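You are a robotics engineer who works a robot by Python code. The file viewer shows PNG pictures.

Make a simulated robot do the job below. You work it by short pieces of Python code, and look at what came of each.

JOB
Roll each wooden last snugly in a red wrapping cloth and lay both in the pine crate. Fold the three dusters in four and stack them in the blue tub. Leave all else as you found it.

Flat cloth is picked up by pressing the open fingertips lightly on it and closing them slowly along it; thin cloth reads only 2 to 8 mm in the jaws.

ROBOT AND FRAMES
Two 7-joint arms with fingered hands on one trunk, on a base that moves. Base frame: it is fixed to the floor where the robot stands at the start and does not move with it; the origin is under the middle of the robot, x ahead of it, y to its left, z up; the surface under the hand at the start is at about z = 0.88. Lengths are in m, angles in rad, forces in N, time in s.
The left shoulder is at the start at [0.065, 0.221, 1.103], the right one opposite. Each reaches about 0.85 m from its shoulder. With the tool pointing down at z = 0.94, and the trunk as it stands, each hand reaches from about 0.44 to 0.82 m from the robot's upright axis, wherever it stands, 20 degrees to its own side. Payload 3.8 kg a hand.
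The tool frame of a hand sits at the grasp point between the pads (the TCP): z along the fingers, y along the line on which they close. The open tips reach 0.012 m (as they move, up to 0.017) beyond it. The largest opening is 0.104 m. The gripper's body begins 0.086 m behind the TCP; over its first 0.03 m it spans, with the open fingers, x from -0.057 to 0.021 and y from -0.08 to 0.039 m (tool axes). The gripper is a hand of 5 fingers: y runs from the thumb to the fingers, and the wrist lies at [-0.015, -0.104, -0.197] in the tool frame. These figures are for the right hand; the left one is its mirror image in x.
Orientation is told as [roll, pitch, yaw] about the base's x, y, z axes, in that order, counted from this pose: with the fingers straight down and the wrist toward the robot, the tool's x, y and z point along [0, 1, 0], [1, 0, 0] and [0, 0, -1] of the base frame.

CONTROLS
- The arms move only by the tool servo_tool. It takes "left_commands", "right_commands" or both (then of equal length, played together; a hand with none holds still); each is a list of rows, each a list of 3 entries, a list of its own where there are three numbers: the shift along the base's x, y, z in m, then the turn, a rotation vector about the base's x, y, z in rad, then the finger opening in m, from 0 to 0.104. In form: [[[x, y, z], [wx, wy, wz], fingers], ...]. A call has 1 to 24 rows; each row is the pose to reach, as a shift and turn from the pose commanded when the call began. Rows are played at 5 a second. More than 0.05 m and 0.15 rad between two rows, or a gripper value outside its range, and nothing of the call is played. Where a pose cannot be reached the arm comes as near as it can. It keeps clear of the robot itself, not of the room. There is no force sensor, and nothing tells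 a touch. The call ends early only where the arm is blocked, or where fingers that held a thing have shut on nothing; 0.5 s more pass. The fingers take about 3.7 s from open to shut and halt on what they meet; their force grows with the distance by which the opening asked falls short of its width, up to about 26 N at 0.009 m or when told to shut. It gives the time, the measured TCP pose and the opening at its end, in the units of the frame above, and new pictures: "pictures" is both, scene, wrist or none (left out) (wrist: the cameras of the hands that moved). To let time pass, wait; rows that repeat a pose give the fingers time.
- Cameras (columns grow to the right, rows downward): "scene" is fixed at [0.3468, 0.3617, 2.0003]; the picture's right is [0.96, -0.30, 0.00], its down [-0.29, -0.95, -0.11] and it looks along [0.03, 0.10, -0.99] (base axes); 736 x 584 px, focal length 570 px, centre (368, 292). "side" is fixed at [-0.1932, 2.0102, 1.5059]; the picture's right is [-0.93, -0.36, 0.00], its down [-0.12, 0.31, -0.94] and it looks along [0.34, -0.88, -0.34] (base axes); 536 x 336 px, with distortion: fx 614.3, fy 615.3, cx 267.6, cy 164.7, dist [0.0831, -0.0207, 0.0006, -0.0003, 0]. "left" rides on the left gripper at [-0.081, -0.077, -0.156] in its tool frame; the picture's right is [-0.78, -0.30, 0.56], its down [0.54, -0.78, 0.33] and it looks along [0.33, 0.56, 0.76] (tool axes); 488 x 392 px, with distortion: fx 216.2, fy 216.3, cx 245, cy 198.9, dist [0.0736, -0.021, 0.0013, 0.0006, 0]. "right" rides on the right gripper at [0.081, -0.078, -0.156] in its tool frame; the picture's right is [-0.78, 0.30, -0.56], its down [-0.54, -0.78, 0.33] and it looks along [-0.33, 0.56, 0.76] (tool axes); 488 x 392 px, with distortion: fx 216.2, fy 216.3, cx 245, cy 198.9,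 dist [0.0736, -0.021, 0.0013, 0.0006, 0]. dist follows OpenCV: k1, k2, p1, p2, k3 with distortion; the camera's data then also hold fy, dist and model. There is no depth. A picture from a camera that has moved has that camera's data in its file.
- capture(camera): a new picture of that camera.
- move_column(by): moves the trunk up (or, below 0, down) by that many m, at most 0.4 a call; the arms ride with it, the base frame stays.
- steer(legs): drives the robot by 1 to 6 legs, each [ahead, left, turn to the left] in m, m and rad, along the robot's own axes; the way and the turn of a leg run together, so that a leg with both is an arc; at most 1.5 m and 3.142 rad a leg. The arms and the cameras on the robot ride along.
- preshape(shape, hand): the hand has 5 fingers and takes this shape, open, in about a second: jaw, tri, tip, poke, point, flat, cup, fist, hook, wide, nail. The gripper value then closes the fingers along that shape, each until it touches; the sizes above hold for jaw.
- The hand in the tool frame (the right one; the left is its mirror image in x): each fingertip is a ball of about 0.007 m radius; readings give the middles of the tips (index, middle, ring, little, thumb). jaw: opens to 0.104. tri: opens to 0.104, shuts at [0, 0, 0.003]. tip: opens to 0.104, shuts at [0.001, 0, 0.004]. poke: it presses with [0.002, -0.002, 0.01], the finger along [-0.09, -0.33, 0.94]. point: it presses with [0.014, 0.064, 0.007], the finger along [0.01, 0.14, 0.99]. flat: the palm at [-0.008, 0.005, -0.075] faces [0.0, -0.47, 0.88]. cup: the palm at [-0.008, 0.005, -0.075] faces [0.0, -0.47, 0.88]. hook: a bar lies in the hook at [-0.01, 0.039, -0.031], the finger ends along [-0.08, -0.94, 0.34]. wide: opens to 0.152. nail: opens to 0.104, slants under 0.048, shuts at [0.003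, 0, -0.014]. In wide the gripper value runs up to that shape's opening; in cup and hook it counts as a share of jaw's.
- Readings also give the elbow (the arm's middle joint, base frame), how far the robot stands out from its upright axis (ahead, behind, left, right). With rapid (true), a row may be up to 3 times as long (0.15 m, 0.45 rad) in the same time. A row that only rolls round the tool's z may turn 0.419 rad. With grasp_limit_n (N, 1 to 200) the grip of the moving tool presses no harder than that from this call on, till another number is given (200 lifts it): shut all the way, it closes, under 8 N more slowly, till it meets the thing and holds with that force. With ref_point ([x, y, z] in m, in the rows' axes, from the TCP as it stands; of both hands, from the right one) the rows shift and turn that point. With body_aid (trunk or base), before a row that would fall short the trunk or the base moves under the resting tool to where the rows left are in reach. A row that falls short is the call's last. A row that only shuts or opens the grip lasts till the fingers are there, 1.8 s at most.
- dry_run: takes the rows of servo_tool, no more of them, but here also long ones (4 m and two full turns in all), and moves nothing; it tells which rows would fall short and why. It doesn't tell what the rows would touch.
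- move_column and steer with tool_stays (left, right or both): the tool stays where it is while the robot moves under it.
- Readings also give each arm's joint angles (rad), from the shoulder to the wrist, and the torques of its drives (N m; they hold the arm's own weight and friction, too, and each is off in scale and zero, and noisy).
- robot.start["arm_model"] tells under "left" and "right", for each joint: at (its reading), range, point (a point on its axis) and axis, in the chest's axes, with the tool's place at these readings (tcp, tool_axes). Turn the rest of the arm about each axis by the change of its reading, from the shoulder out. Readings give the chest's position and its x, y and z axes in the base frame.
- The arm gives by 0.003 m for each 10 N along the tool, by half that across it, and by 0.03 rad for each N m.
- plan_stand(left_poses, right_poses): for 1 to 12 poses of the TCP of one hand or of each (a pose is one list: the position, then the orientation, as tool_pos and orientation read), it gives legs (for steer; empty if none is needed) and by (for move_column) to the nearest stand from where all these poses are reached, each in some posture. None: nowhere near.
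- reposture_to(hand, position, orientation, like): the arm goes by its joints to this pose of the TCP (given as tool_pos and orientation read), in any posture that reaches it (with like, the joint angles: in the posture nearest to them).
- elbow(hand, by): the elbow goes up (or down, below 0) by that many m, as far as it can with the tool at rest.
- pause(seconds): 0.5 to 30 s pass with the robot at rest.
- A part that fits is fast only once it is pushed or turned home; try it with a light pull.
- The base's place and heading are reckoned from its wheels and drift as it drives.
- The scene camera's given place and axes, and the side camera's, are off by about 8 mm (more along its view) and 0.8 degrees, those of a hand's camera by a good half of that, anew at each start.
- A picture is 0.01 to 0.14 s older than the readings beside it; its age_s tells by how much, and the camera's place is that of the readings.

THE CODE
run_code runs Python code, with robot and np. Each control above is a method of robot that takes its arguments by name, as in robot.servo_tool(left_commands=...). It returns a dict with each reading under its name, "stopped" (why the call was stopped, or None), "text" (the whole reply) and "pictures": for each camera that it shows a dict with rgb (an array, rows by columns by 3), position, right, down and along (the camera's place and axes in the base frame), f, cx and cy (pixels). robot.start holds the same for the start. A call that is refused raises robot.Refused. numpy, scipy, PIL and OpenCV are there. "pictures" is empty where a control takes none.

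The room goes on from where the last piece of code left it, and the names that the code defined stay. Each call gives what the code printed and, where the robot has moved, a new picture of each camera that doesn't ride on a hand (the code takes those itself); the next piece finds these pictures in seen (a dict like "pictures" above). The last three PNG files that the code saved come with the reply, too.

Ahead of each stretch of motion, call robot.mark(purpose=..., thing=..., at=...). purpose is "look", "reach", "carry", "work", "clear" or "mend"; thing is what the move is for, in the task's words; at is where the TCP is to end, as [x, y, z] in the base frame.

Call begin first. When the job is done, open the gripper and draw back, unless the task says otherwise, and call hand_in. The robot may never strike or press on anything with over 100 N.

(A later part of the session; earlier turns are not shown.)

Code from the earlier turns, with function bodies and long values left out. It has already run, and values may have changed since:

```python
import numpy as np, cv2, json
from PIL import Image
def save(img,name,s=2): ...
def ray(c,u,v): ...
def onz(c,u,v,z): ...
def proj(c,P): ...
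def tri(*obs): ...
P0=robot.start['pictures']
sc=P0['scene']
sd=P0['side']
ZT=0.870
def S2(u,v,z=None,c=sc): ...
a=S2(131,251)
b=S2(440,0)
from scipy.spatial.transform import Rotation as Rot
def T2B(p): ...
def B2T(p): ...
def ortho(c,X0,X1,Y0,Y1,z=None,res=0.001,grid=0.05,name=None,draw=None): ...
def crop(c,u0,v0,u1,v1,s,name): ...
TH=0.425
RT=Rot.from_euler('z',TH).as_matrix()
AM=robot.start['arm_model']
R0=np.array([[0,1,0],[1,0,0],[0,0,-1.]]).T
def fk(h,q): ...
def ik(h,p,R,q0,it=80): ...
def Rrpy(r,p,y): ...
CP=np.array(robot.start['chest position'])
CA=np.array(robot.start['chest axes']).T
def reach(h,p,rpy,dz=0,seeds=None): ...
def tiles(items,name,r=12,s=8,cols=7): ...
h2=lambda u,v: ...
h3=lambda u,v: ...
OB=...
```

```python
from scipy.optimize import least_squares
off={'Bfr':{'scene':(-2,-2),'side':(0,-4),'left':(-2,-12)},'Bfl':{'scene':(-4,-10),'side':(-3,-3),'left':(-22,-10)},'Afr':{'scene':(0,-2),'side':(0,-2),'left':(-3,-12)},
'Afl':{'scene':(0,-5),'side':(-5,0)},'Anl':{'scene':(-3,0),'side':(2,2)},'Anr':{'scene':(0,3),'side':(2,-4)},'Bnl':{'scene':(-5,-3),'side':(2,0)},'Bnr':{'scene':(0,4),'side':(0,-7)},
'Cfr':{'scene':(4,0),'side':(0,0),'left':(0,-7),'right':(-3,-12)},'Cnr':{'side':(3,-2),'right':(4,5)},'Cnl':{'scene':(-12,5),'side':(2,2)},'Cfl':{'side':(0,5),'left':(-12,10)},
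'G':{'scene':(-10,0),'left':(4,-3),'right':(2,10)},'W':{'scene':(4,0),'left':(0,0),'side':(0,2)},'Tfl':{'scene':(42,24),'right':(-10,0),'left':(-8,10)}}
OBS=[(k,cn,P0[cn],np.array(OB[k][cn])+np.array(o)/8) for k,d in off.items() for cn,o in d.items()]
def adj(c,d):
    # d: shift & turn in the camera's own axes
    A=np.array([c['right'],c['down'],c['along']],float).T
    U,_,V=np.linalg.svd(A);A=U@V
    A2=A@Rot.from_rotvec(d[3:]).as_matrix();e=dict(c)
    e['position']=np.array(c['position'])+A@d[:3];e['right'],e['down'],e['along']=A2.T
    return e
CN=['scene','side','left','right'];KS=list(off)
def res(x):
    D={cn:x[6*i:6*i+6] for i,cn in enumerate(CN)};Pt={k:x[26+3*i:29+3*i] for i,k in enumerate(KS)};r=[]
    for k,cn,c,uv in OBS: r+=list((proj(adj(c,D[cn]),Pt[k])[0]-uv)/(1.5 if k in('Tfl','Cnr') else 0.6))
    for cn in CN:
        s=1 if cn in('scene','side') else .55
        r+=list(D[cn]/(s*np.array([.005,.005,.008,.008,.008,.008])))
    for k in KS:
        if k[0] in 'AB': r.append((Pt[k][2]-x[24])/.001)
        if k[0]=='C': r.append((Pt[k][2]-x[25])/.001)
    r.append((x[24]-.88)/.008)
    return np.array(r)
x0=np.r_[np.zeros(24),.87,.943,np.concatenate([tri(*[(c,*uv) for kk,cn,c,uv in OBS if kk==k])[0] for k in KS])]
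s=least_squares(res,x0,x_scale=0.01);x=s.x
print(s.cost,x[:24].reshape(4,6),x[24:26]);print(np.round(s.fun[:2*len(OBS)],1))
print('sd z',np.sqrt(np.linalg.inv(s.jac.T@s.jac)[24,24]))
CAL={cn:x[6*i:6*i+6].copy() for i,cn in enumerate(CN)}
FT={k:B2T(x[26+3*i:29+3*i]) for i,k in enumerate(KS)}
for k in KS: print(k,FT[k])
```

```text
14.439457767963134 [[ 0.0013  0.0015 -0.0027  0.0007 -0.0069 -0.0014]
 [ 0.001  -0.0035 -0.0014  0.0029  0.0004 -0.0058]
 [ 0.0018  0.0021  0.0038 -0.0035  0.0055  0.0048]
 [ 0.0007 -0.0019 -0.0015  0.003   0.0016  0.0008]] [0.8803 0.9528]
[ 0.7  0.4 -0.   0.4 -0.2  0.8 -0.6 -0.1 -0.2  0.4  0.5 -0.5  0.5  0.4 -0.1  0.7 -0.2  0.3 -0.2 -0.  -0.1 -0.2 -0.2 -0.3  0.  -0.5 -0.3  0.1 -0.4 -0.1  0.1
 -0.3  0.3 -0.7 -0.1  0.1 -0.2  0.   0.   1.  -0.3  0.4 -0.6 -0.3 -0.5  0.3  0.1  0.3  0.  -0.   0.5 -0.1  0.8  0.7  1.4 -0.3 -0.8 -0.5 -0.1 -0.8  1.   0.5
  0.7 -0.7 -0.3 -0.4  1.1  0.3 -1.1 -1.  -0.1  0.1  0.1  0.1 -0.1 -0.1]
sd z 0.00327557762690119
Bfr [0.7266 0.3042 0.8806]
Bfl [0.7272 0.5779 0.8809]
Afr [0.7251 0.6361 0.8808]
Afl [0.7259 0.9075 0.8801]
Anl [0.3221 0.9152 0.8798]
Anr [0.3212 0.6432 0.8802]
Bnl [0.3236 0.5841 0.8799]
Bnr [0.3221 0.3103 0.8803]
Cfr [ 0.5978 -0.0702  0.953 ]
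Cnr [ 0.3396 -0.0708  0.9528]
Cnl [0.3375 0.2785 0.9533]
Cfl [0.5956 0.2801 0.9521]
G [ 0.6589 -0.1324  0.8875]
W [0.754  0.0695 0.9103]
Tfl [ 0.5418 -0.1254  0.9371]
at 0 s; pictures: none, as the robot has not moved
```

```python
ZT=0.880
def cam(n,pic=None):
    return adj(robot.capture(camera=n)['pictures'][n] if pic is None else pic,CAL[n])
r=robot.capture(camera='scene');print(r.keys())
sc=cam('scene',P0['scene']);sd=cam('side',P0['side']);lc=cam('left',P0['left']);rc=cam('right',P0['right'])
def woodmask(im):
    h=cv2.cvtColor(im,cv2.COLOR_RGB2HSV);return (h[...,0]>=11)&(h[...,0]<=25)&(h[...,1]>70)&(h[...,2]>95)
for (X0,X1,Y0,Y1) in [(0.565,0.655,-0.32,-0.105),(0.75,0.87,0.36,0.61)]:
    im=ortho(sc,X0,X1,Y0,Y1,z=0.902,grid=0);m=woodmask(im)
    cols=np.where(m.sum(0)>5)[0];print('Y',Y1-cols[0]*.001,Y1-cols[-1]*.001)
    for cix in cols[5::15]:
        rr=np.where(m[:,cix])[0];print('%.3f c %.4f w %.3f'%(Y1-cix*.001,X1-(rr[0]+rr[-1])/2*.001,(rr[-1]-rr[0]+1)*.001))
a=ortho(sc,0.5,0.75,-0.36,-0.06,z=0.902,res=.0005);b=ortho(rc,0.5,0.75,-0.36,-0.06,z=0.902,res=.0005)
Image.fromarray(np.hstack([a,b])).save('o.png')
# top line of last 2 in the side camera and right camera
for uv in [(140+845/8,100+155/8)]:
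    o,rr=ray(sd,uv[0]-.5,uv[1]-.5);o=B2T(o);rr=B2T(rr)
    for Y in(-0.16,-0.19,-0.21):print(o+rr*(Y-o[1])/rr[1])
for uv in [h2(385,297),h2(410,301),h2(440,312),h2(470,328),h2(500,346)]:
    o,rr=ray(rc,*uv);o=B2T(o);rr=B2T(rr);print(o+rr*(0.632-o[0])/rr[0])
```

```text
dict_keys(['stopped', 'text', 'taken', 'pictures'])
Y -0.108 -0.3
-0.113 c 0.6125 w 0.032
-0.128 c 0.6120 w 0.045
-0.143 c 0.6125 w 0.048
-0.158 c 0.6125 w 0.050
-0.173 c 0.6125 w 0.052
-0.188 c 0.6120 w 0.055
-0.203 c 0.6185 w 0.074
-0.218 c 0.6105 w 0.062
-0.233 c 0.6090 w 0.065
-0.248 c 0.6075 w 0.064
-0.263 c 0.6070 w 0.059
-0.278 c 0.6065 w 0.050
-0.293 c 0.6045 w 0.030
Y 0.58 0.379
0.575 c 0.7925 w 0.026
0.560 c 0.7885 w 0.046
0.545 c 0.7875 w 0.054
0.530 c 0.7895 w 0.056
0.515 c 0.7905 w 0.058
0.500 c 0.7920 w 0.059
0.485 c 0.7925 w 0.060
0.470 c 0.7940 w 0.065
0.455 c 0.7950 w 0.067
0.440 c 0.7955 w 0.070
0.425 c 0.7970 w 0.067
0.410 c 0.7985 w 0.062
0.395 c 0.8010 w 0.051
0.380 c 0.8050 w 0.019
[ 0.6128 -0.16    0.9461]
[ 0.6123 -0.19    0.9379]
[ 0.6119 -0.21    0.9325]
[ 0.632  -0.1201  0.9183]
[ 0.632  -0.1432  0.9244]
[ 0.632  -0.1774  0.922 ]
[ 0.632  -0.2207  0.9104]
[ 0.632  -0.2738  0.8929]
at 0 s; pictures: o.png
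```

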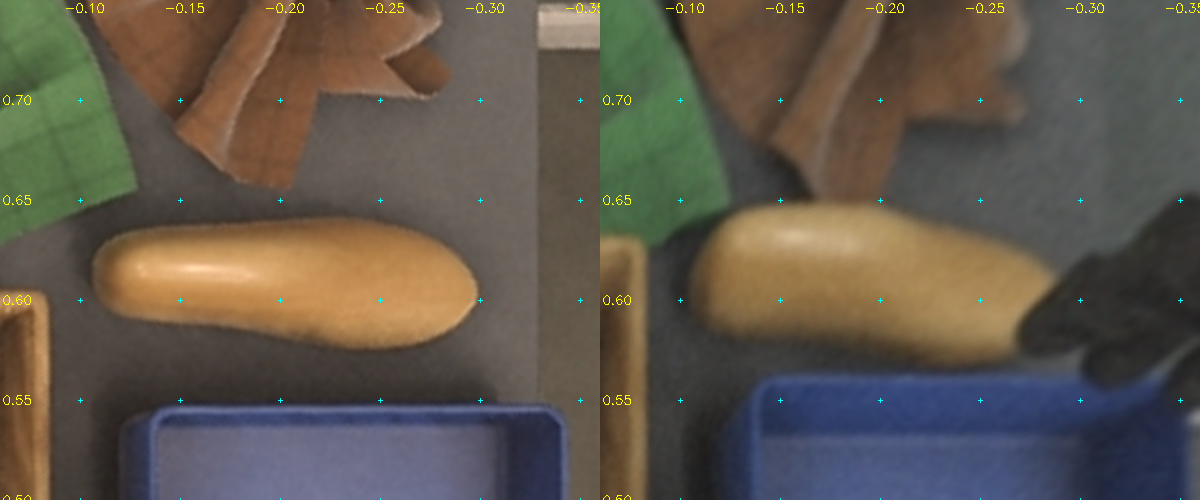

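```python
from scipy.interpolate import PchipInterpolator, CubicHermiteSpline
ST=dict(robot.start); CMD={}; TIPS=[]
# DR: drift of the told frame; true table coords = Rz(DR[2]) @ told + DR[:2]
DR=np.zeros(3)
def Rz(a): return Rot.from_euler('z',a).as_matrix()
def W2B(p): return T2B((np.array(p,float)-[DR[0],DR[1],0])@Rz(DR[2]))
def B2W(p): return B2T(p)@Rz(DR[2]).T+[DR[0],DR[1],0]
def meas(h):
    o=np.array(ST[h+'_orientation'],float);o[2]+=-TH+DR[2]
    return np.r_[B2W(ST[h+'_tool_pos']),o]
def sync(hs=('left','right')):
    for h in hs:
        w=CMD[h][2] if h in CMD else 0.104
        CMD[h]=[np.array(ST[h+'_tool_pos'],float),np.array(ST[h+'_orientation'],float),w]
sync()
def cur(h):
    p,o,w=CMD[h];return np.r_[B2W(p),o[0],o[1],o[2]-TH+DR[2],w]
def show(hs=('left','right')):
    print('t',ST['time'],'stopped',ST['stopped'],'base',ST['robot x, y, heading'],'chest',ST['chest position'])
    for h in hs: print(h,meas(h),'cmd',cur(h),'w',ST[h+'_width'],'\n   q',ST[h+'_joint angles'],'tau',ST[h+'_joint torques'],'elb',B2W(ST[h+'_elbow']))
def upd(r):
    ST.update({k:v for k,v in r.items() if k!='pictures'})
    for h in('left','right'): TIPS.append((h,ST[h+'_shape'],ST[h+'_width'],np.array(ST[h+'_fingertips'])))
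    return r
def plan(wp,v=0.17,w=0.5,T=None,ease=(True,True)):
    # wp: {hand:[[X,Y,Z,roll,pitch,yaw,width],...]}, None keeps the last value
    K={}
    for h,L in wp.items():
        A=[cur(h)]
        for p in L: A.append(np.array([A[-1][i] if (i>=len(p) or p[i] is None) else p[i] for i in range(7)],float))
        K[h]=np.array(A)
    n=len(next(iter(K.values())))-1;vs=np.broadcast_to(v,n)
    dt=np.array([max(max(np.linalg.norm(A[i+1,:3]-A[i,:3])/vs[i],np.linalg.norm(A[i+1,3:6]-A[i,3:6])/w,abs(A[i+1,6]-A[i,6])/0.03,0.2) for A in K.values()) for i in range(n)]) if T is None else np.array(T,float)
    for it in range(40):
        N=max(1,int(np.ceil(dt.sum()/0.2-1e-6)));t=np.r_[0,np.cumsum(dt)]*N*0.2/dt.sum();S={};bad=np.zeros(n,bool)
        for h,A in K.items():
            d=PchipInterpolator(t,A).derivative()(t)
            d[0,:6]=(A[1,:6]-A[0,:6])/t[1]*(0.3 if ease[0] else 1);d[-1,:6]=(A[-1,:6]-A[-2,:6])/(t[-1]-t[-2])*(0.15 if ease[1] else 1)
            s=CubicHermiteSpline(t,A,d)(np.arange(N+1)*0.2);s[:,6]=np.interp(np.arange(N+1)*0.2,t,A[:,6]);S[h]=s
            Rr=Rot.from_euler('xyz',s[:,3:6]);da=(Rr[1:]*Rr[:-1].inv()).magnitude()
            for j in np.where((np.linalg.norm(np.diff(s[:,:3],axis=0),axis=1)>0.049)|(da>0.146))[0]: bad[min(n-1,np.searchsorted(t,(j+.5)*.2)-1)]=True
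        if not bad.any():break
        dt[bad]*=1.06
    return {h:s[1:] for h,s in S.items()}
def rows(h,S):
    p0,o0,_=CMD[h];Ri=Rot.from_euler('xyz',o0).inv();out=[]
    for s in S:
        o=s[3:6]+[0,0,TH-DR[2]]
        out.append([(W2B(s[:3])-p0).tolist(),(Rot.from_euler('xyz',o)*Ri).as_rotvec().tolist(),float(np.clip(s[6],0,0.152 if ST[h+'_shape']=='wide' else 0.104))])
    return out
def dry(S):
    n=len(next(iter(S.values())));ix=np.unique(np.linspace(0,n-1,min(n,24)).round().astype(int))
    r=robot.dry_run(**{h+'_commands':rows(h,s[ix]) for h,s in S.items()});print('DRY',n,r['text']);return r
def play(S,**kw):
    n=len(next(iter(S.values())));k=int(np.ceil(n/24));b=np.linspace(0,n,k+1).round().astype(int)
    for i in range(k):
        r=upd(robot.servo_tool(**{h+'_commands':rows(h,s[b[i]:b[i+1]]) for h,s in S.items()},**kw))
        for h,s in S.items():
            e=s[b[i+1]-1];CMD[h]=[W2B(e[:3]),e[3:6]+[0,0,TH-DR[2]],e[6]]
        err=max(np.linalg.norm(CMD[h][0]-ST[h+'_tool_pos']) for h in S)
        if r['stopped'] or err>0.012:
            print('STOP',r['stopped'],err,r['text'][:600]);sync(list(S));return False
    return True
def go(wp,purpose=None,thing=None,v=0.17,w=0.5,T=None,ease=(True,True),**kw):
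    S=plan(wp,v,w,T,ease)
    if purpose: robot.mark(purpose=purpose,thing=thing,at=W2B(list(S.values())[0][-1,:3]).tolist())
    return play(S,**kw)
def cam(n,pic=None):
    c=adj(robot.capture(camera=n)['pictures'][n] if pic is None else pic,CAL[n])
    if n in('left','right'):
        Rm=RT@Rz(DR[2])@RT.T
        c['position']=T2B(B2W(c['position']))
        for k in('right','down','along'):c[k]=Rm@c[k]
    return c
def tips(h):
    m=meas(h);return m[:3]+np.array(ST[h+'_fingertips'])@Rrpy(*m[3:]).T
def view(n,name=None,s=2,pts=None,c=None):
    c=c or cam(n);im=cv2.resize(np.asarray(c['rgb']),None,fx=s,fy=s,interpolation=cv2.INTER_CUBIC)
    if pts is not None:
        for u in proj(c,T2B(pts)): cv2.drawMarker(im,tuple(int(round(a*s+(s-1)/2)) for a in u),(0,255,255),0,9,1)
    if name: Image.fromarray(im).save(name)
    return im
wp={'right':[[0.58,-0.18,1.03,0,0.05,-0.08,0.09],[0.611,-0.192,0.975,0,0.08,-0.03,0.08]]}
dry(plan({'right':wp['right']+[[None,None,0.909]]}))
```

```text
DRY 10 every row is in reach
right fingertips at the last pose, as now bent (base frame): [[0.686, 0.105, 0.902], [0.694, 0.089, 0.901], [0.701, 0.074, 0.905], [0.706, 0.06, 0.924], [0.581, 0.054, 0.912]]
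at 0 s; pictures: scene, side
```

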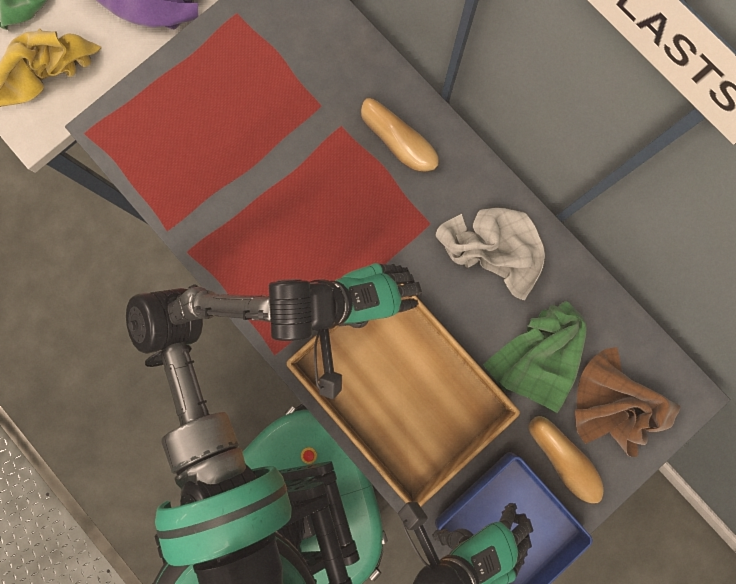

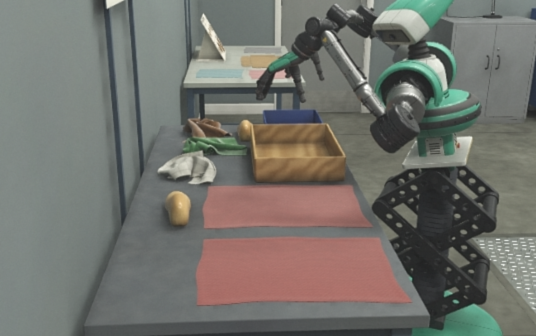

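```python
go(wp,'reach','wooden last',v=0.2)
show(['right']);print(ST['right_fingertips'],tips('right'))
rc1=cam('right');view('right','r.png',2,pts=np.r_[tips('right'),[FT['Cfr'],FT['G'],FT['Tfl']]],c=rc1)
sc1=cam('scene');view('scene','s.png',2,pts=np.r_[tips('right'),tips('left')],c=sc1)
ortho(rc1,0.5,0.75,-0.36,-0.06,z=0.902,res=.0005,name='o.png');
```

```text
t 2.0 stopped None base [-0.0025, -0.0015, -0.0] chest [0.0257, 0.0001, 1.1103]
right [ 0.6107 -0.192   0.9753 -0.004   0.077  -0.032 ] cmd [ 0.611 -0.192  0.975  0.     0.08  -0.03   0.08 ] w 0.078 
   q [1.925, 0.12, -1.581, 1.103, -1.765, 1.185, -2.498] tau [19.95, 1.39, 5.68, 0.24, -0.53, -0.49, -0.01] elb [ 0.2298 -0.3533  1.15  ]
[[0.0066, 0.0438, 0.0042], [-0.011, 0.0478, 0.0038], [-0.0272, 0.0476, -0.0002], [-0.0429, 0.048, -0.0158], [-0.0004, -0.0432, 0.0039]] [[ 0.6542 -0.1868  0.9677]
 [ 0.6577 -0.2045  0.9679]
 [ 0.6573 -0.2207  0.9719]
 [ 0.6584 -0.2364  0.9875]
 [ 0.5673 -0.191   0.9747]]
at 2 s; pictures: scene, side, r.png, s.png, o.png
```

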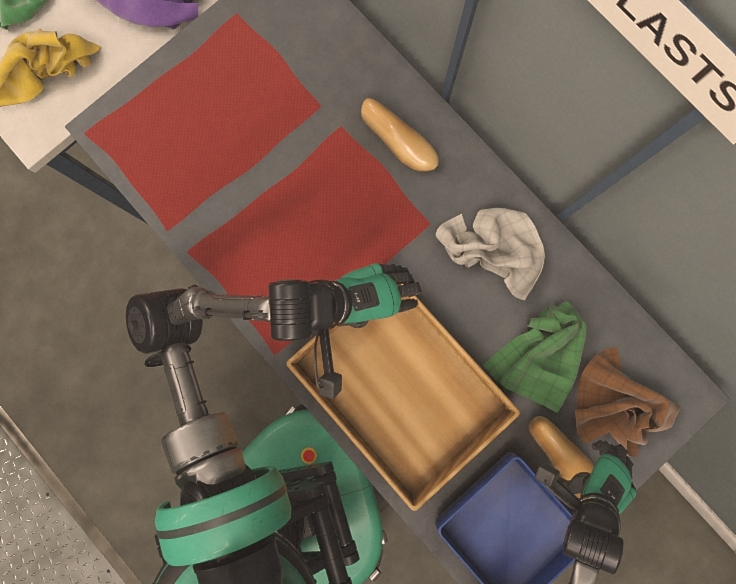

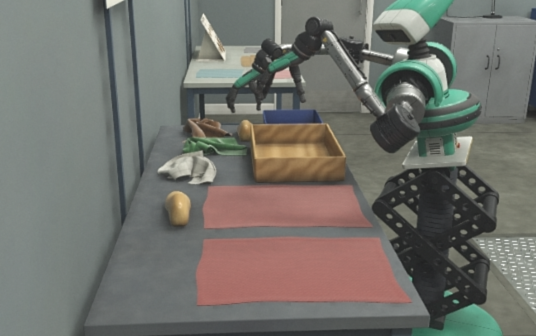

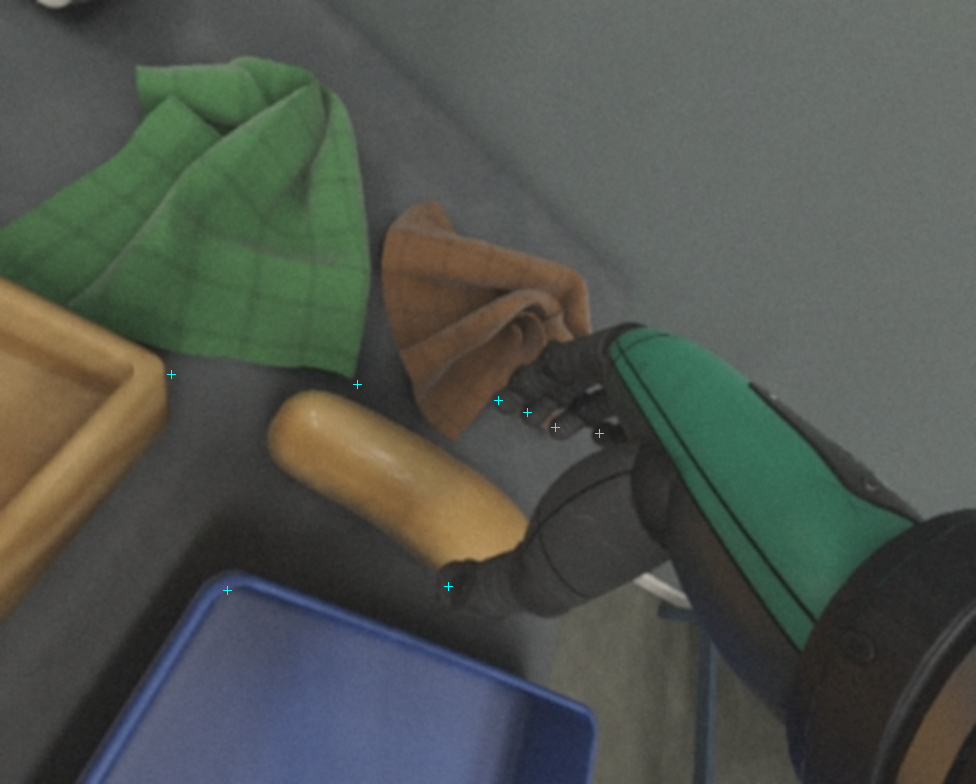

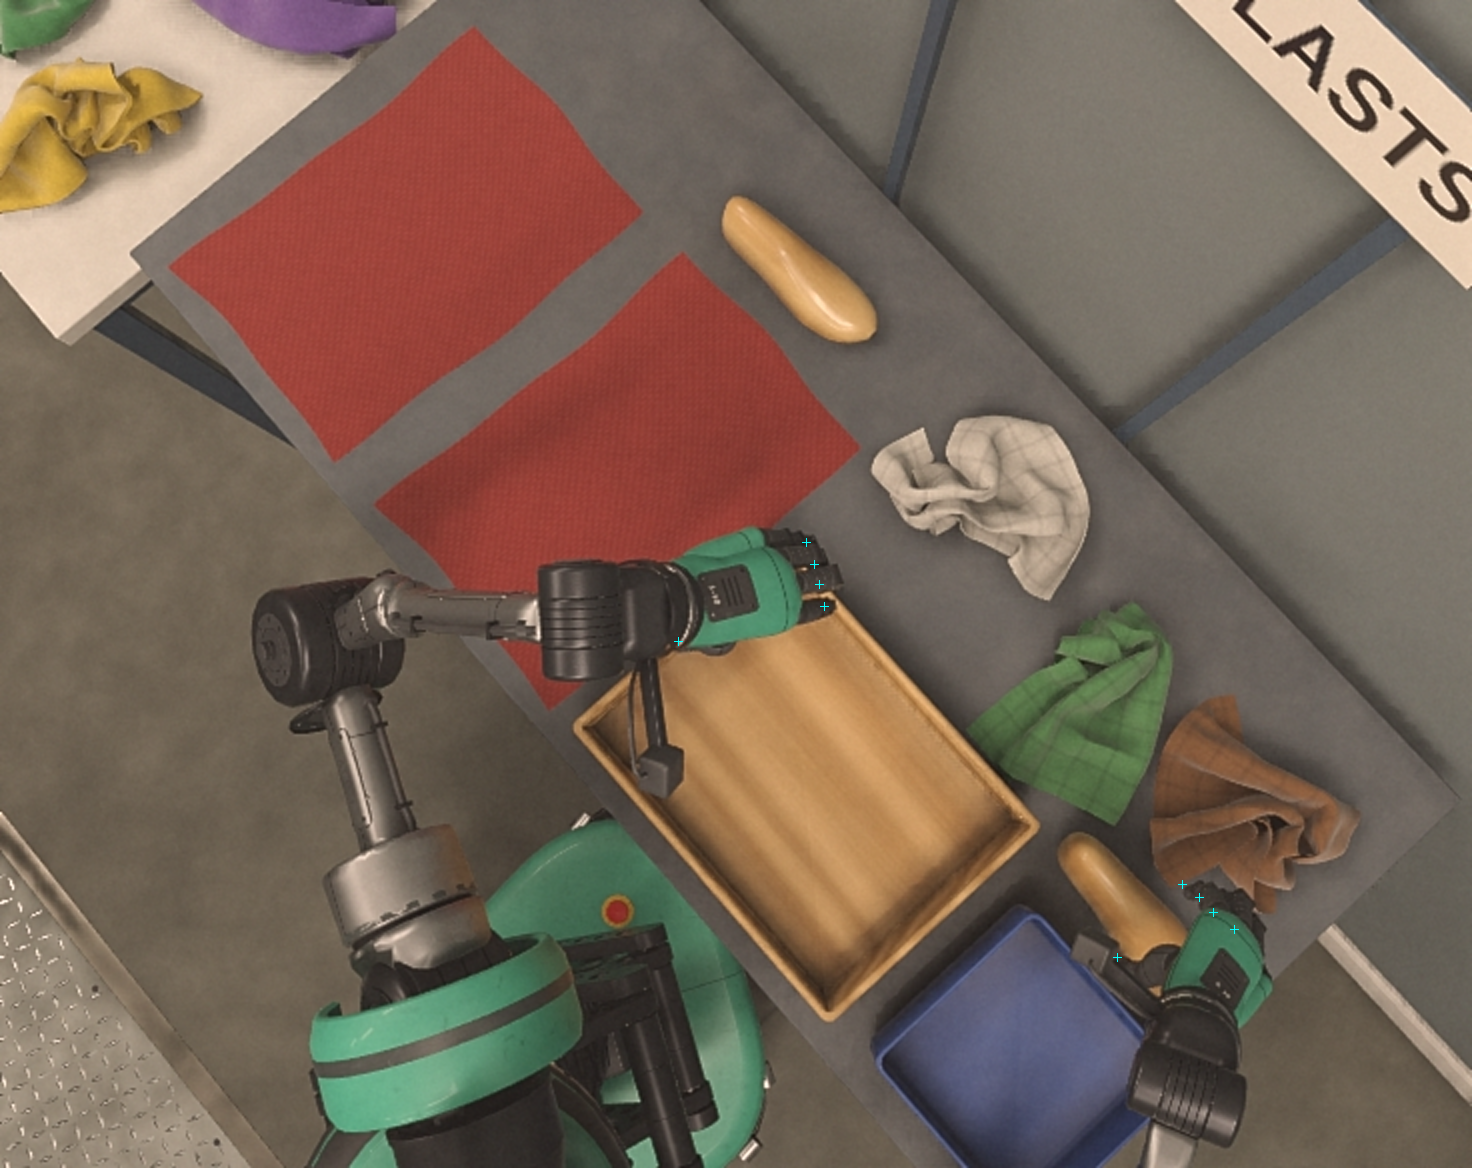

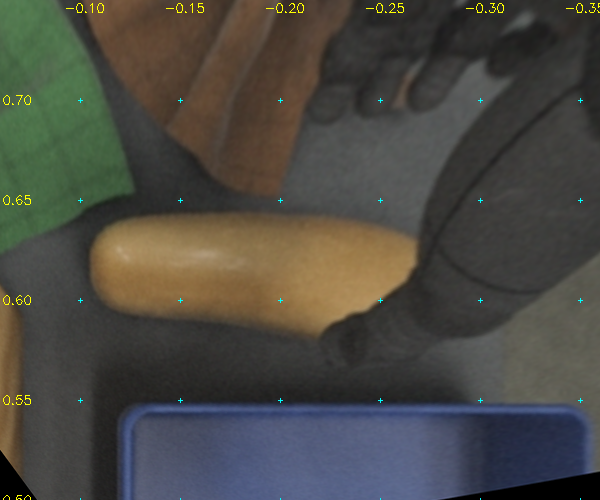

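```python
go({'right':[[0.613,-0.193,0.906,0,0.05,-0.03,0.08]]},'reach','wooden last',v=0.09)
show(['right'])
go({'right':[[None]*6+[0.04]]},T=[0.2],grasp_limit_n=18)
show(['right']);print(ST['right_fingertips'])
view('right','r.png');
```

```text
t 3.4 stopped None base [-0.0025, -0.0015, -0.0] chest [0.0261, 0.0001, 1.1102]
right [ 0.613  -0.193   0.9063  0.      0.053  -0.032 ] cmd [ 0.613 -0.193  0.906  0.     0.05  -0.03   0.08 ] w 0.0791 
   q [1.829, 0.147, -1.651, 1.162, -1.864, 1.061, -2.417] tau [18.87, 0.06, 6.63, -0.28, -0.37, -0.4, -0.12] elb [ 0.2294 -0.3617  1.119 ]
t 4.8 stopped None base [-0.0025, -0.0015, -0.0] chest [0.026, 0.0003, 1.1102]
right [ 0.6126 -0.1932  0.9068  0.      0.053  -0.032 ] cmd [ 0.613 -0.193  0.906  0.     0.05  -0.03   0.04 ] w 0.0467 
   q [1.829, 0.15, -1.651, 1.166, -1.864, 1.061, -2.417] tau [18.92, -0.02, 5.57, -0.51, -0.37, -0.1, -0.16] elb [ 0.2288 -0.3627  1.12  ]
[[0.0057, 0.0299, 0.0038], [-0.0111, 0.0324, 0.0041], [-0.028, 0.0292, -0.0002], [-0.0423, 0.0277, -0.0121], [0.0013, -0.0332, 0.0027]]
at 5 s; pictures: scene, side, r.png
```

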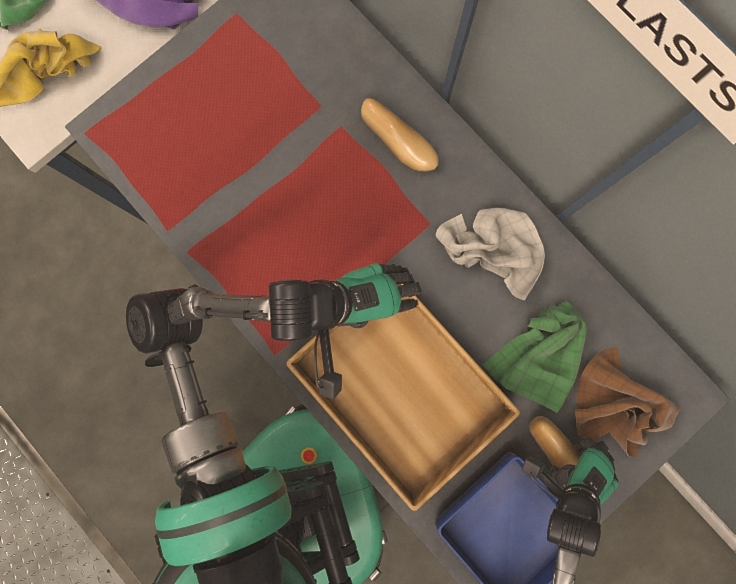

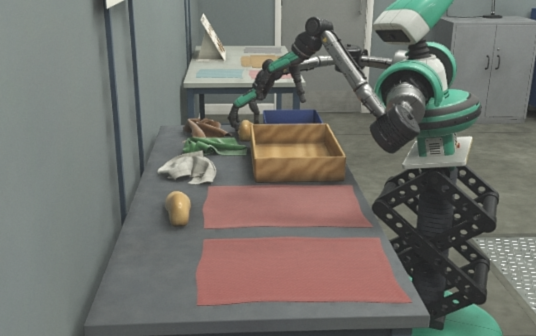

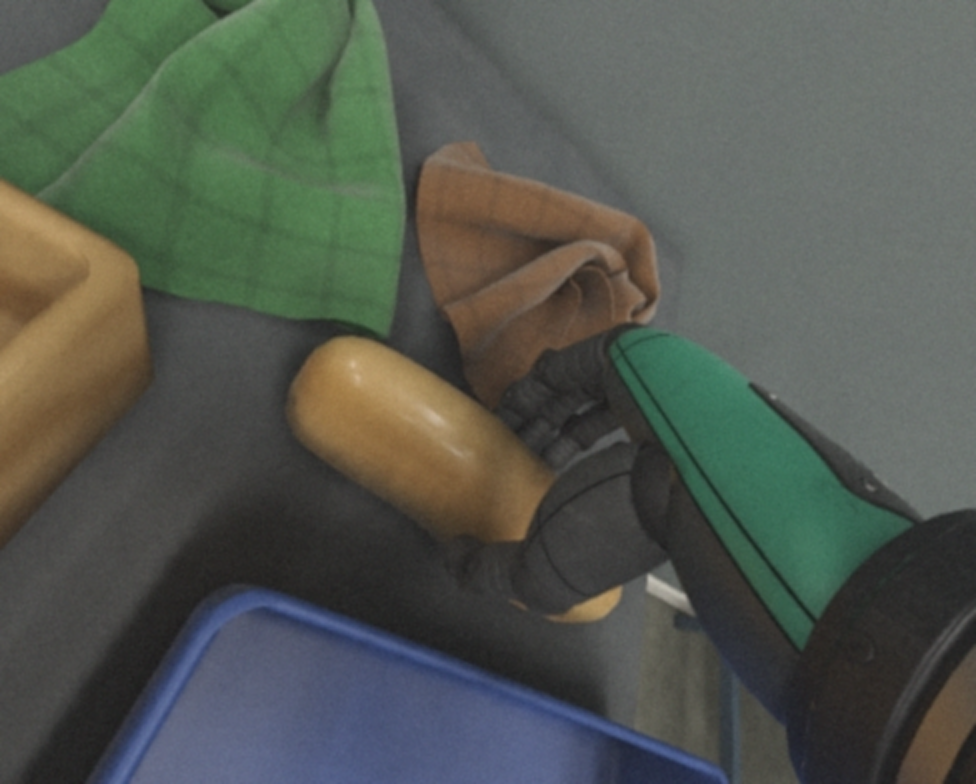

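```python
go({'right':[[0.612,-0.193,0.95],[0.59,-0.19,1.03,0,0.0,-0.1]]},'carry','wooden last',v=[0.1,0.17])
show(['right']);view('right','r.png')
for uv in [h3(1118,622),h3(1155,555)]:
    o,rr=ray(sd,*uv);o=B2T(o);rr=B2T(rr)
    for Y in(0.1,0,-0.1):print(o+rr*(Y-o[1])/rr[1])
for dz in (0,0.08,0.16):
  for (pit,yaw,y) in ((0,-0.5,0.115),(0,-0.8,0.115),(-0.3,-0.5,0.115),(0.4,-0.5,0.115),(-0.5,0,0.0),(-0.3,0,0.03),(-0.3,0,0.2)):
        xs=[x for x in np.arange(0.28,0.96,0.02) if reach('left',[x,y,0.89],[0,pit,yaw],dz)[1]<2e-3]
        print(dz,pit,yaw,y,'%.2f %.2f'%(min(xs),max(xs)),len(xs))
```

```text
t 6.3 stopped None base [-0.0025, -0.0015, -0.0] chest [0.0263, 0.0002, 1.1102]
right [ 0.5898 -0.1906  1.0295  0.     -0.004  -0.099 ] cmd [ 0.59 -0.19  1.03  0.    0.   -0.1   0.04] w 0.0448 
   q [2.021, 0.213, -1.557, 1.293, -1.808, 1.239, -2.323] tau [20.08, 0.68, 7.75, -1.5, -0.64, -0.57, -0.06] elb [ 0.2114 -0.3745  1.1769]
[0.2083 0.1    0.7186]
[0.1838 0.     0.6749]
[ 0.1593 -0.1     0.6312]
[0.1733 0.1    0.7954]
[0.1469 0.     0.756 ]
[ 0.1205 -0.1     0.7165]
0 0 -0.5 0.115 0.42 0.76 18
0 0 -0.8 0.115 0.40 0.74 18
0 -0.3 -0.5 0.115 0.46 0.80 18
0 0.4 -0.5 0.115 0.32 0.68 19
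0 -0.5 0 0.0 0.40 0.82 22
0 -0.3 0 0.03 0.42 0.82 21
0 -0.3 0 0.2 0.48 0.84 19
0.08 0 -0.5 0.115 0.40 0.76 19
0.08 0 -0.8 0.115 0.38 0.74 19
0.08 -0.3 -0.5 0.115 0.42 0.80 20
0.08 0.4 -0.5 0.115 0.32 0.68 19
0.08 -0.5 0 0.0 0.28 0.80 27
0.08 -0.3 0 0.03 0.36 0.80 23
0.08 -0.3 0 0.2 0.46 0.82 19
0.16 0 -0.5 0.115 0.34 0.74 21
0.16 0 -0.8 0.115 0.32 0.72 21
0.16 -0.3 -0.5 0.115 0.36 0.78 22
0.16 0.4 -0.5 0.115 0.28 0.66 20
0.16 -0.5 0 0.0 0.28 0.78 26
0.16 -0.3 0 0.03 0.28 0.78 26
0.16 -0.3 0 0.2 0.38 0.80 22
at 6 s; pictures: scene, side, r.png
```

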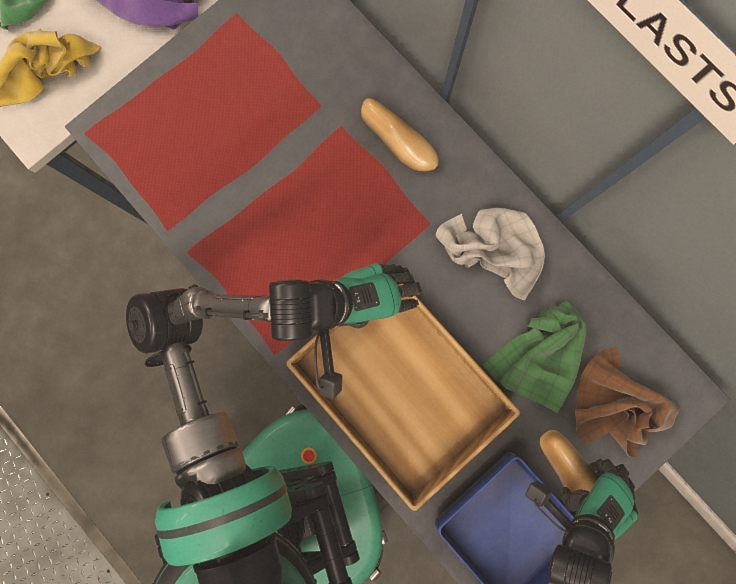

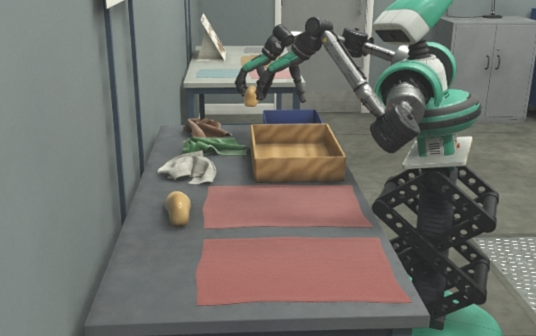

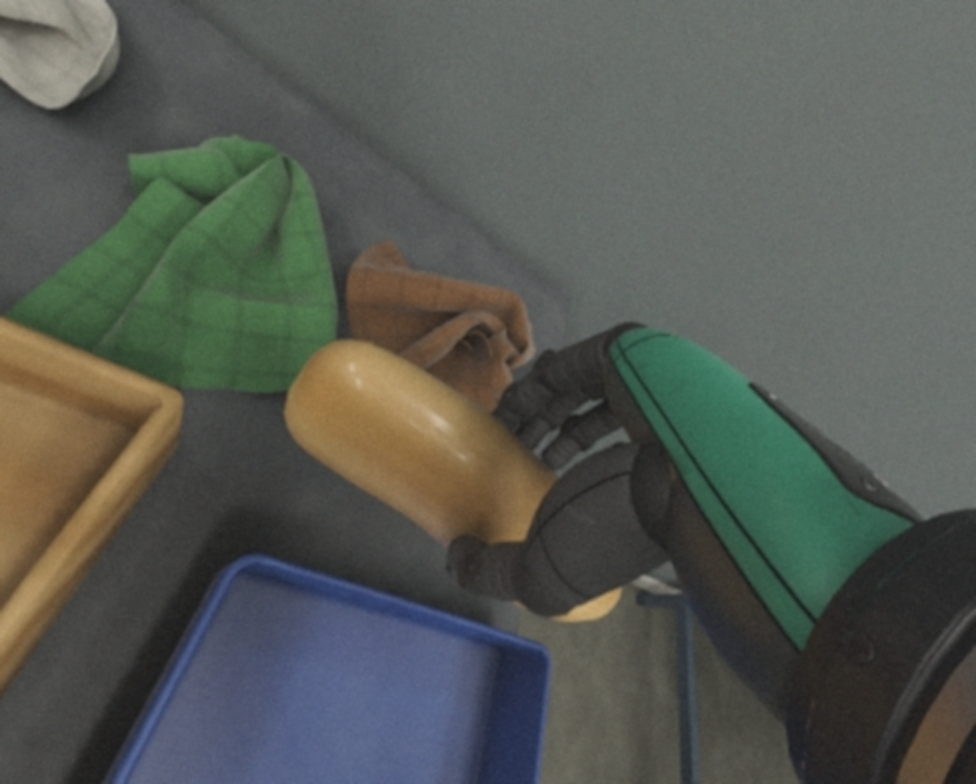

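```python
def basepose():
    x,y,a=ST['robot x, y, heading'];p=B2W([x,y,0]);return np.array([p[0],p[1],a-TH+DR[2]])
def leg_to(X,Y,A=0.):
    b=basepose();th=A-b[2];d=Rz(-b[2])[:2,:2]@(np.array([X,Y])-b[:2])
    if abs(th)>1e-4:
        V=np.array([[np.sin(th),-(1-np.cos(th))],[1-np.cos(th),np.sin(th)]])/th;d=np.linalg.solve(V,d)
    return [float(d[0]),float(d[1]),float(th)]
def drive(X,Y,A=0.,purpose=None,thing=None,hand='right',**kw):
    b=basepose();l=leg_to(X,Y,A)
    if purpose:
        p=Rz(A-b[2])@(meas(hand)[:3]-[b[0],b[1],0])+[X,Y,0]
        if kw.get('tool_stays') in (hand,'both'):p=meas(hand)[:3]
        robot.mark(purpose=purpose,thing=thing,at=W2B(p).tolist())
    r=upd(robot.steer(legs=[l],**kw));sync();print('leg',l,r['stopped'],basepose());return r
r=drive(-0.01,0.445,0,'carry','wooden last')
print(r['text'])
show()
sc1=cam('scene');view('scene','s.png',2,pts=np.r_[tips('right'),tips('left')],c=sc1)
FP=np.array([FT[k] for k in KS])
view('right','r.png',pts=FP);view('left','l.png',pts=FP[:8]);
```

```text
leg [-0.10163051805900308, 0.4371026751126473, 0.425] None [-0.0082  0.4317 -0.006 ]
time: 9.9
left_tool_pos: [-0.0173, 0.9294, 1.1184]
left_orientation: [0.0, -0.007, 0.418]
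left_width: 0.1037
left_shape: jaw
left_fingertips: [[-0.0065, 0.0577, 0.0028], [0.0115, 0.0592, 0.0047], [0.0272, 0.0601, 0.0004], [0.0428, 0.0572, -0.0185], [0.0004, -0.059, 0.002]]
left_joint angles: [-0.606, 1.375, 1.604, 2.077, 1.625, -1.712, 0.314]
left_joint torques: [4.81, 7.98, 5.89, -1.2, -0.28, 0.64, 0.08]
left_elbow: [-0.355, 0.8758, 1.084]
right_tool_pos: [0.3491, 0.7034, 1.0296]
right_orientation: [0.002, -0.003, 0.749]
right_width: 0.0448
right_shape: jaw
right_fingertips: [[0.0057, 0.0299, 0.0038], [-0.0111, 0.0324, 0.0041], [-0.0275, 0.0297, -0.0004], [-0.0428, 0.0256, -0.0119], [0.0003, -0.0328, 0.0032]]
right_joint angles: [2.019, 0.211, -1.557, 1.29, -1.806, 1.239, -2.327]
right_joint torques: [19.56, 1.29, 7.78, -0.73, -0.68, -0.7, -0.04]
right_elbow: [0.2349, 0.2989, 1.177]
trunk travel left (down, up): [-0.185, 0.271]
robot x, y, heading: [-0.1855, 0.3899, 0.419]
stands out: [0.68, 0.38, 0.57, 0.32]
chest position: [-0.1611, 0.3989, 1.1102]
chest axes: [[0.8957, 0.4008, -0.1925], [-0.4083, 0.9129, 0.0009], [0.1761, 0.0777, 0.9813]]
t 9.9 stopped None base [-0.1855, 0.3899, 0.419] chest [-0.1611, 0.3989, 1.1102]
left [ 0.3674  0.8539  1.1184  0.     -0.007  -0.007 ] cmd [ 0.3674  0.8539  1.1184  0.     -0.007  -0.007   0.104 ] w 0.1037 
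   q [-0.606, 1.375, 1.604, 2.077, 1.625, -1.712, 0.314] tau [4.81, 7.98, 5.89, -1.2, -0.28, 0.64, 0.08] elb [0.0377 0.9443 1.084 ]
right [ 0.6081  0.4969  1.0296  0.002  -0.003   0.324 ] cmd [ 0.6081  0.4969  1.0296  0.002  -0.003   0.324   0.04  ] w 0.0448 
   q [2.019, 0.211, -1.557, 1.29, -1.806, 1.239, -2.327] tau [19.56, 1.29, 7.78, -0.73, -0.68, -0.7, -0.04] elb [0.3372 0.1755 1.177 ]
at 10 s; pictures: scene, side, s.png, r.png, l.png
```

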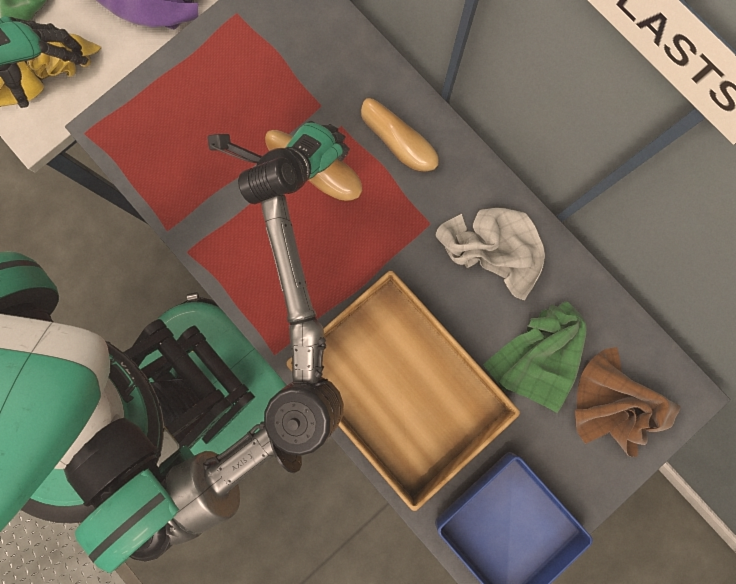

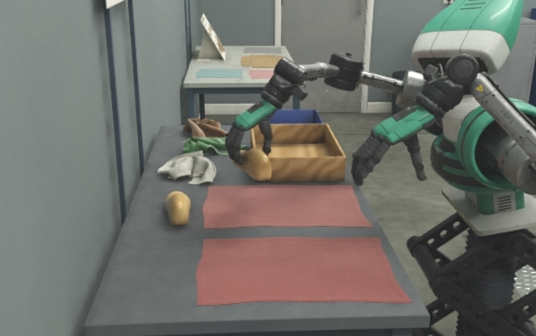

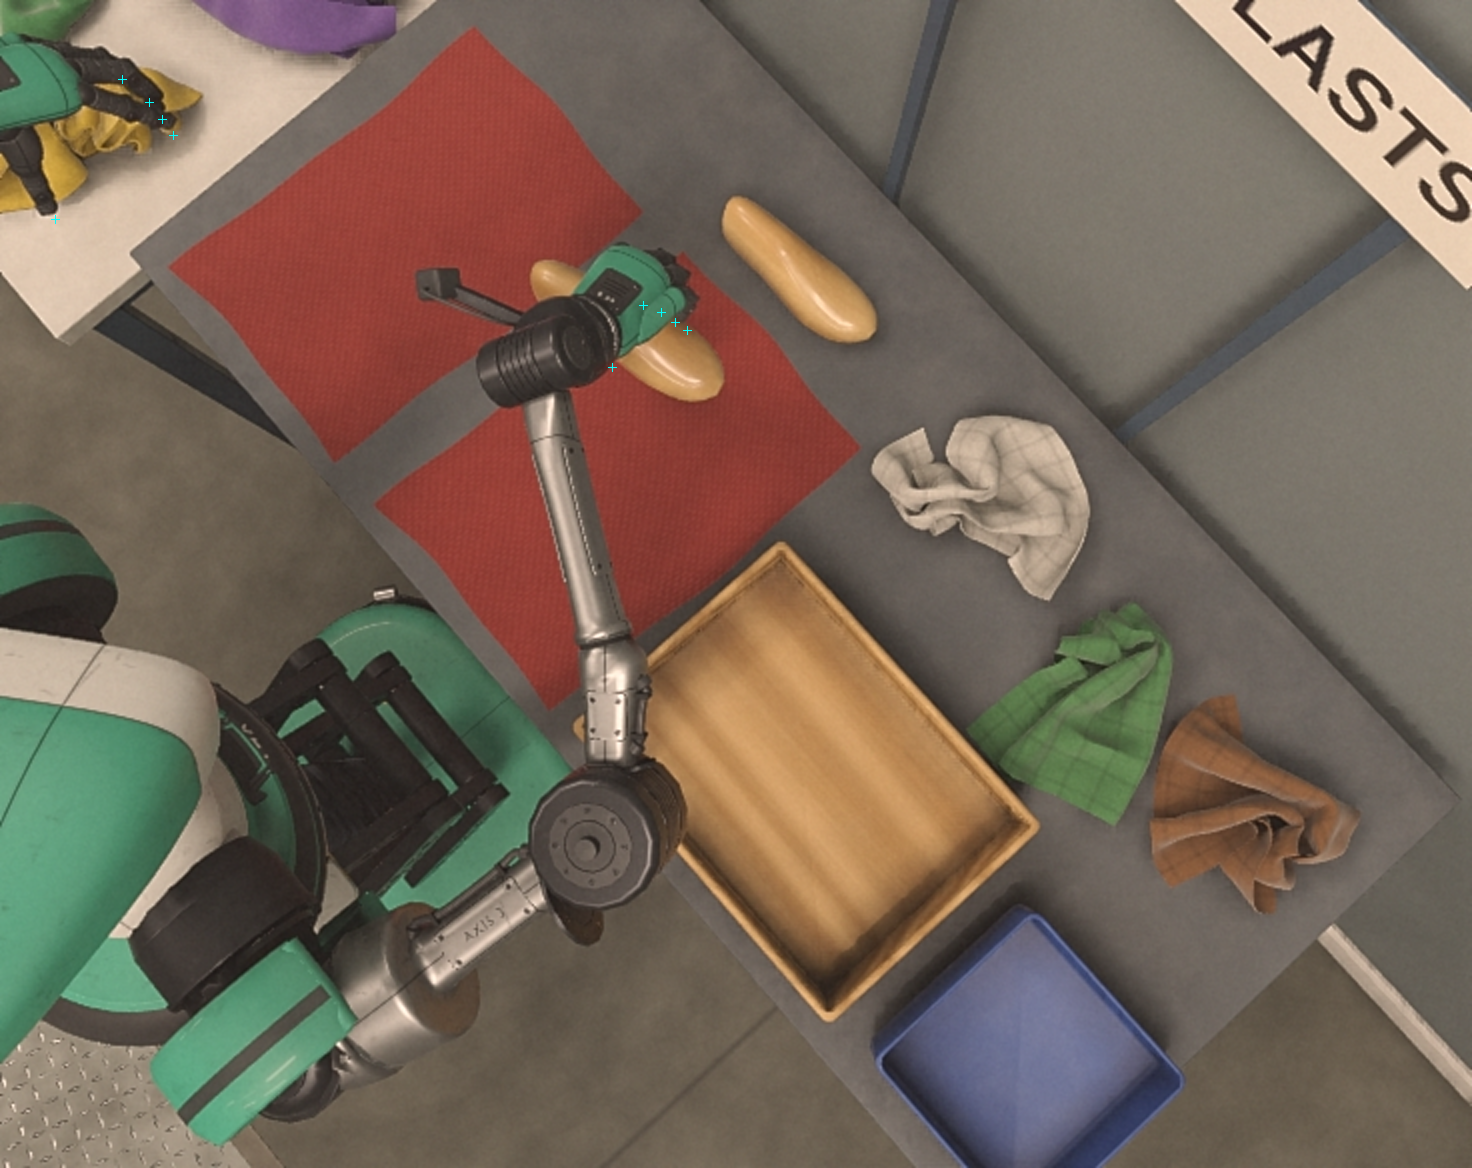

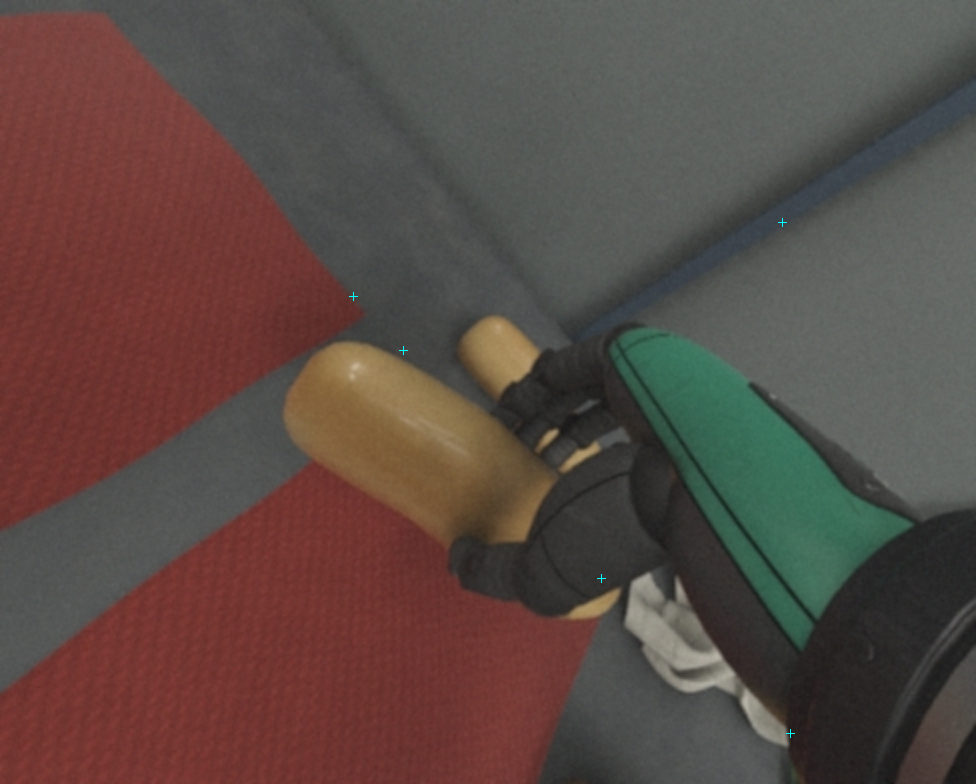

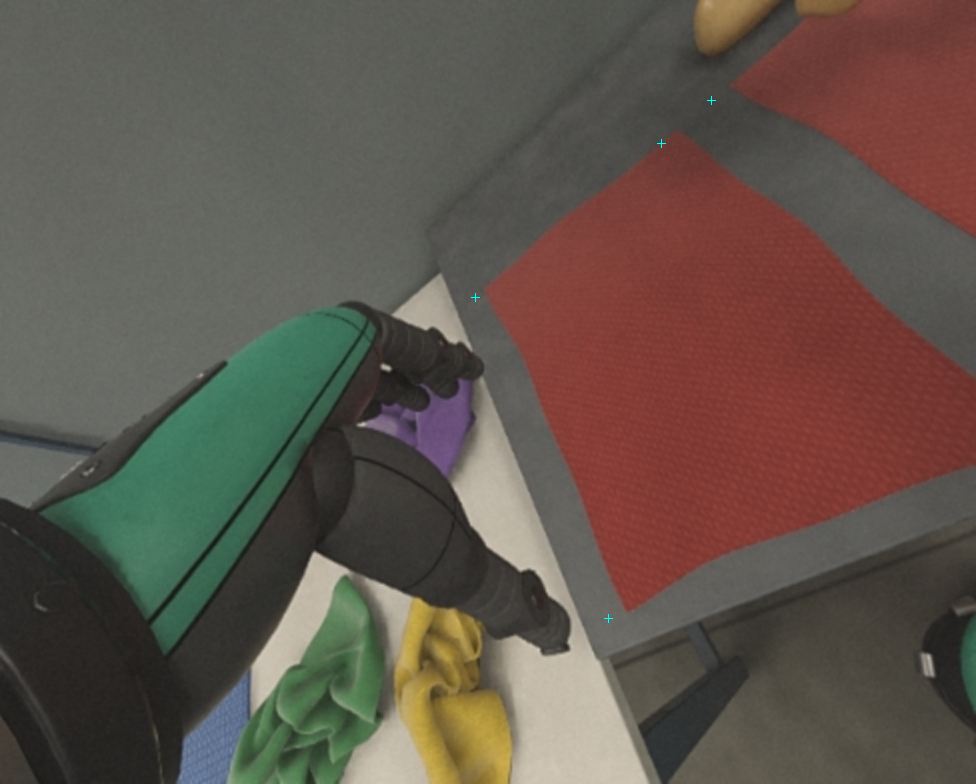

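```python
def raw(n): return robot.capture(camera=n)['pictures'][n]
def camD(n,pic,d,D):
    c=adj(pic,d)
    if n in('left','right'):
        Rm=RT@Rz(D[2])@RT.T
        c['position']=T2B(B2T(c['position'])@Rz(D[2]).T+[D[0],D[1],0])
        for k in('right','down','along'):c[k]=Rm@c[k]
    return c
OB2=[(k,cn,c,uv,0) for k,cn,c,uv in OBS]
pl,pr=raw('left'),raw('right')
new=[('Afl','left',pl,h2(485,289)),('Afr','left',pl,h2(677,130)),('Bfl','left',pl,h2(730,87)),('Anl','left',pl,h2(629,613)),('Afr','right',pr,h2(365,314)),('Afl','right',pr,h2(106,13))]
tiles([(k,c,*uv) for k,cn,c,uv in new],'t.png')
OB2+=[(k,cn,c,np.array(uv),1) for k,cn,c,uv in new]
OB2+=[('G','right',{**rc1},np.array(h2(355,378)),-1)][:0]
NS=1
def BA():
    global CAL,FT,DRS
    n=len(KS)
    def res(x):
        D={cn:x[6*i:6*i+6] for i,cn in enumerate(CN)};Pt={k:x[26+3*i:29+3*i] for i,k in enumerate(KS)};r=[]
        Ds=np.r_[np.zeros((1,3)),x[26+3*n:].reshape(-1,3)]
        for k,cn,c,uv,st in OB2: r+=list((proj(camD(cn,c,D[cn],Ds[st]),Pt[k])[0]-uv)/(1.5 if k in('Tfl','Cnr') else 0.6 if cn in('scene','side') else 1.0))
        for cn in CN:
            s=1 if cn in('scene','side') else .55
            r+=list(D[cn]/(s*np.array([.005,.005,.008,.008,.008,.008])))
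        for k in KS:
            if k[0] in 'AB': r.append((Pt[k][2]-x[24])/.001)
            if k[0]=='C': r.append((Pt[k][2]-x[25])/.001)
        r.append((x[24]-.88)/.008);r+=list(Ds.ravel()/0.03)
        return np.array(r)
    x0=np.r_[np.concatenate([CAL[c] for c in CN]),.88,.953,np.concatenate([T2B(FT[k]) for k in KS]),np.zeros(3*NS)]
    s=least_squares(res,x0,x_scale=0.01);x=s.x
    print(s.cost,x[:24].reshape(4,6),x[24:26]);print(np.round(s.fun[2*len(OBS):2*len(OB2)],1))
    CAL={cn:x[6*i:6*i+6].copy() for i,cn in enumerate(CN)};FT={k:B2T(x[26+3*i:29+3*i]) for i,k in enumerate(KS)}
    DRS=x[26+3*n:].reshape(-1,3);print(DRS)
BA();DR[:]=DRS[-1]
print(basepose());print({k:FT[k].round(4).tolist() for k in KS})
sc1=cam('scene');ortho(sc1,0.28,0.95,0.2,0.98,name='o.png',z=0.881)
```

```text
13.594411374420538 [[ 0.0009  0.0013 -0.0013  0.0011 -0.0062 -0.0014]
 [-0.0003 -0.0036 -0.0019  0.0022  0.0006 -0.0062]
 [ 0.0018  0.0023  0.0052 -0.0033  0.0046  0.005 ]
 [ 0.0012 -0.0017 -0.0035  0.0036  0.0004 -0.0013]] [0.8794 0.952 ]
[ 0.5 -0.2  0.2  0.8 -0.  -0.2 -0.4 -0.3  0.9 -0.  -0.7  0.1]
[[0.0045 0.0153 0.0032]]
[-0.0051  0.447  -0.0028]
{'Bfr': [0.7274, 0.305, 0.8796], 'Bfl': [0.7282, 0.578, 0.8797], 'Afr': [0.7259, 0.6368, 0.88], 'Afl': [0.7273, 0.9075, 0.8792], 'Anl': [0.3227, 0.915, 0.8788], 'Anr': [0.3222, 0.6434, 0.8793], 'Bnl': [0.3245, 0.5843, 0.8789], 'Bnr': [0.323, 0.3107, 0.8793], 'Cfr': [0.5988, -0.0694, 0.9521], 'Cnr': [0.3384, -0.0707, 0.952], 'Cnl': [0.3384, 0.2789, 0.9524], 'Cfl': [0.5975, 0.2807, 0.9514], 'G': [0.6596, -0.1322, 0.8865], 'W': [0.7548, 0.0696, 0.9082], 'Tfl': [0.5428, -0.1253, 0.9355]}
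at 10 s; pictures: t.png, o.png
```

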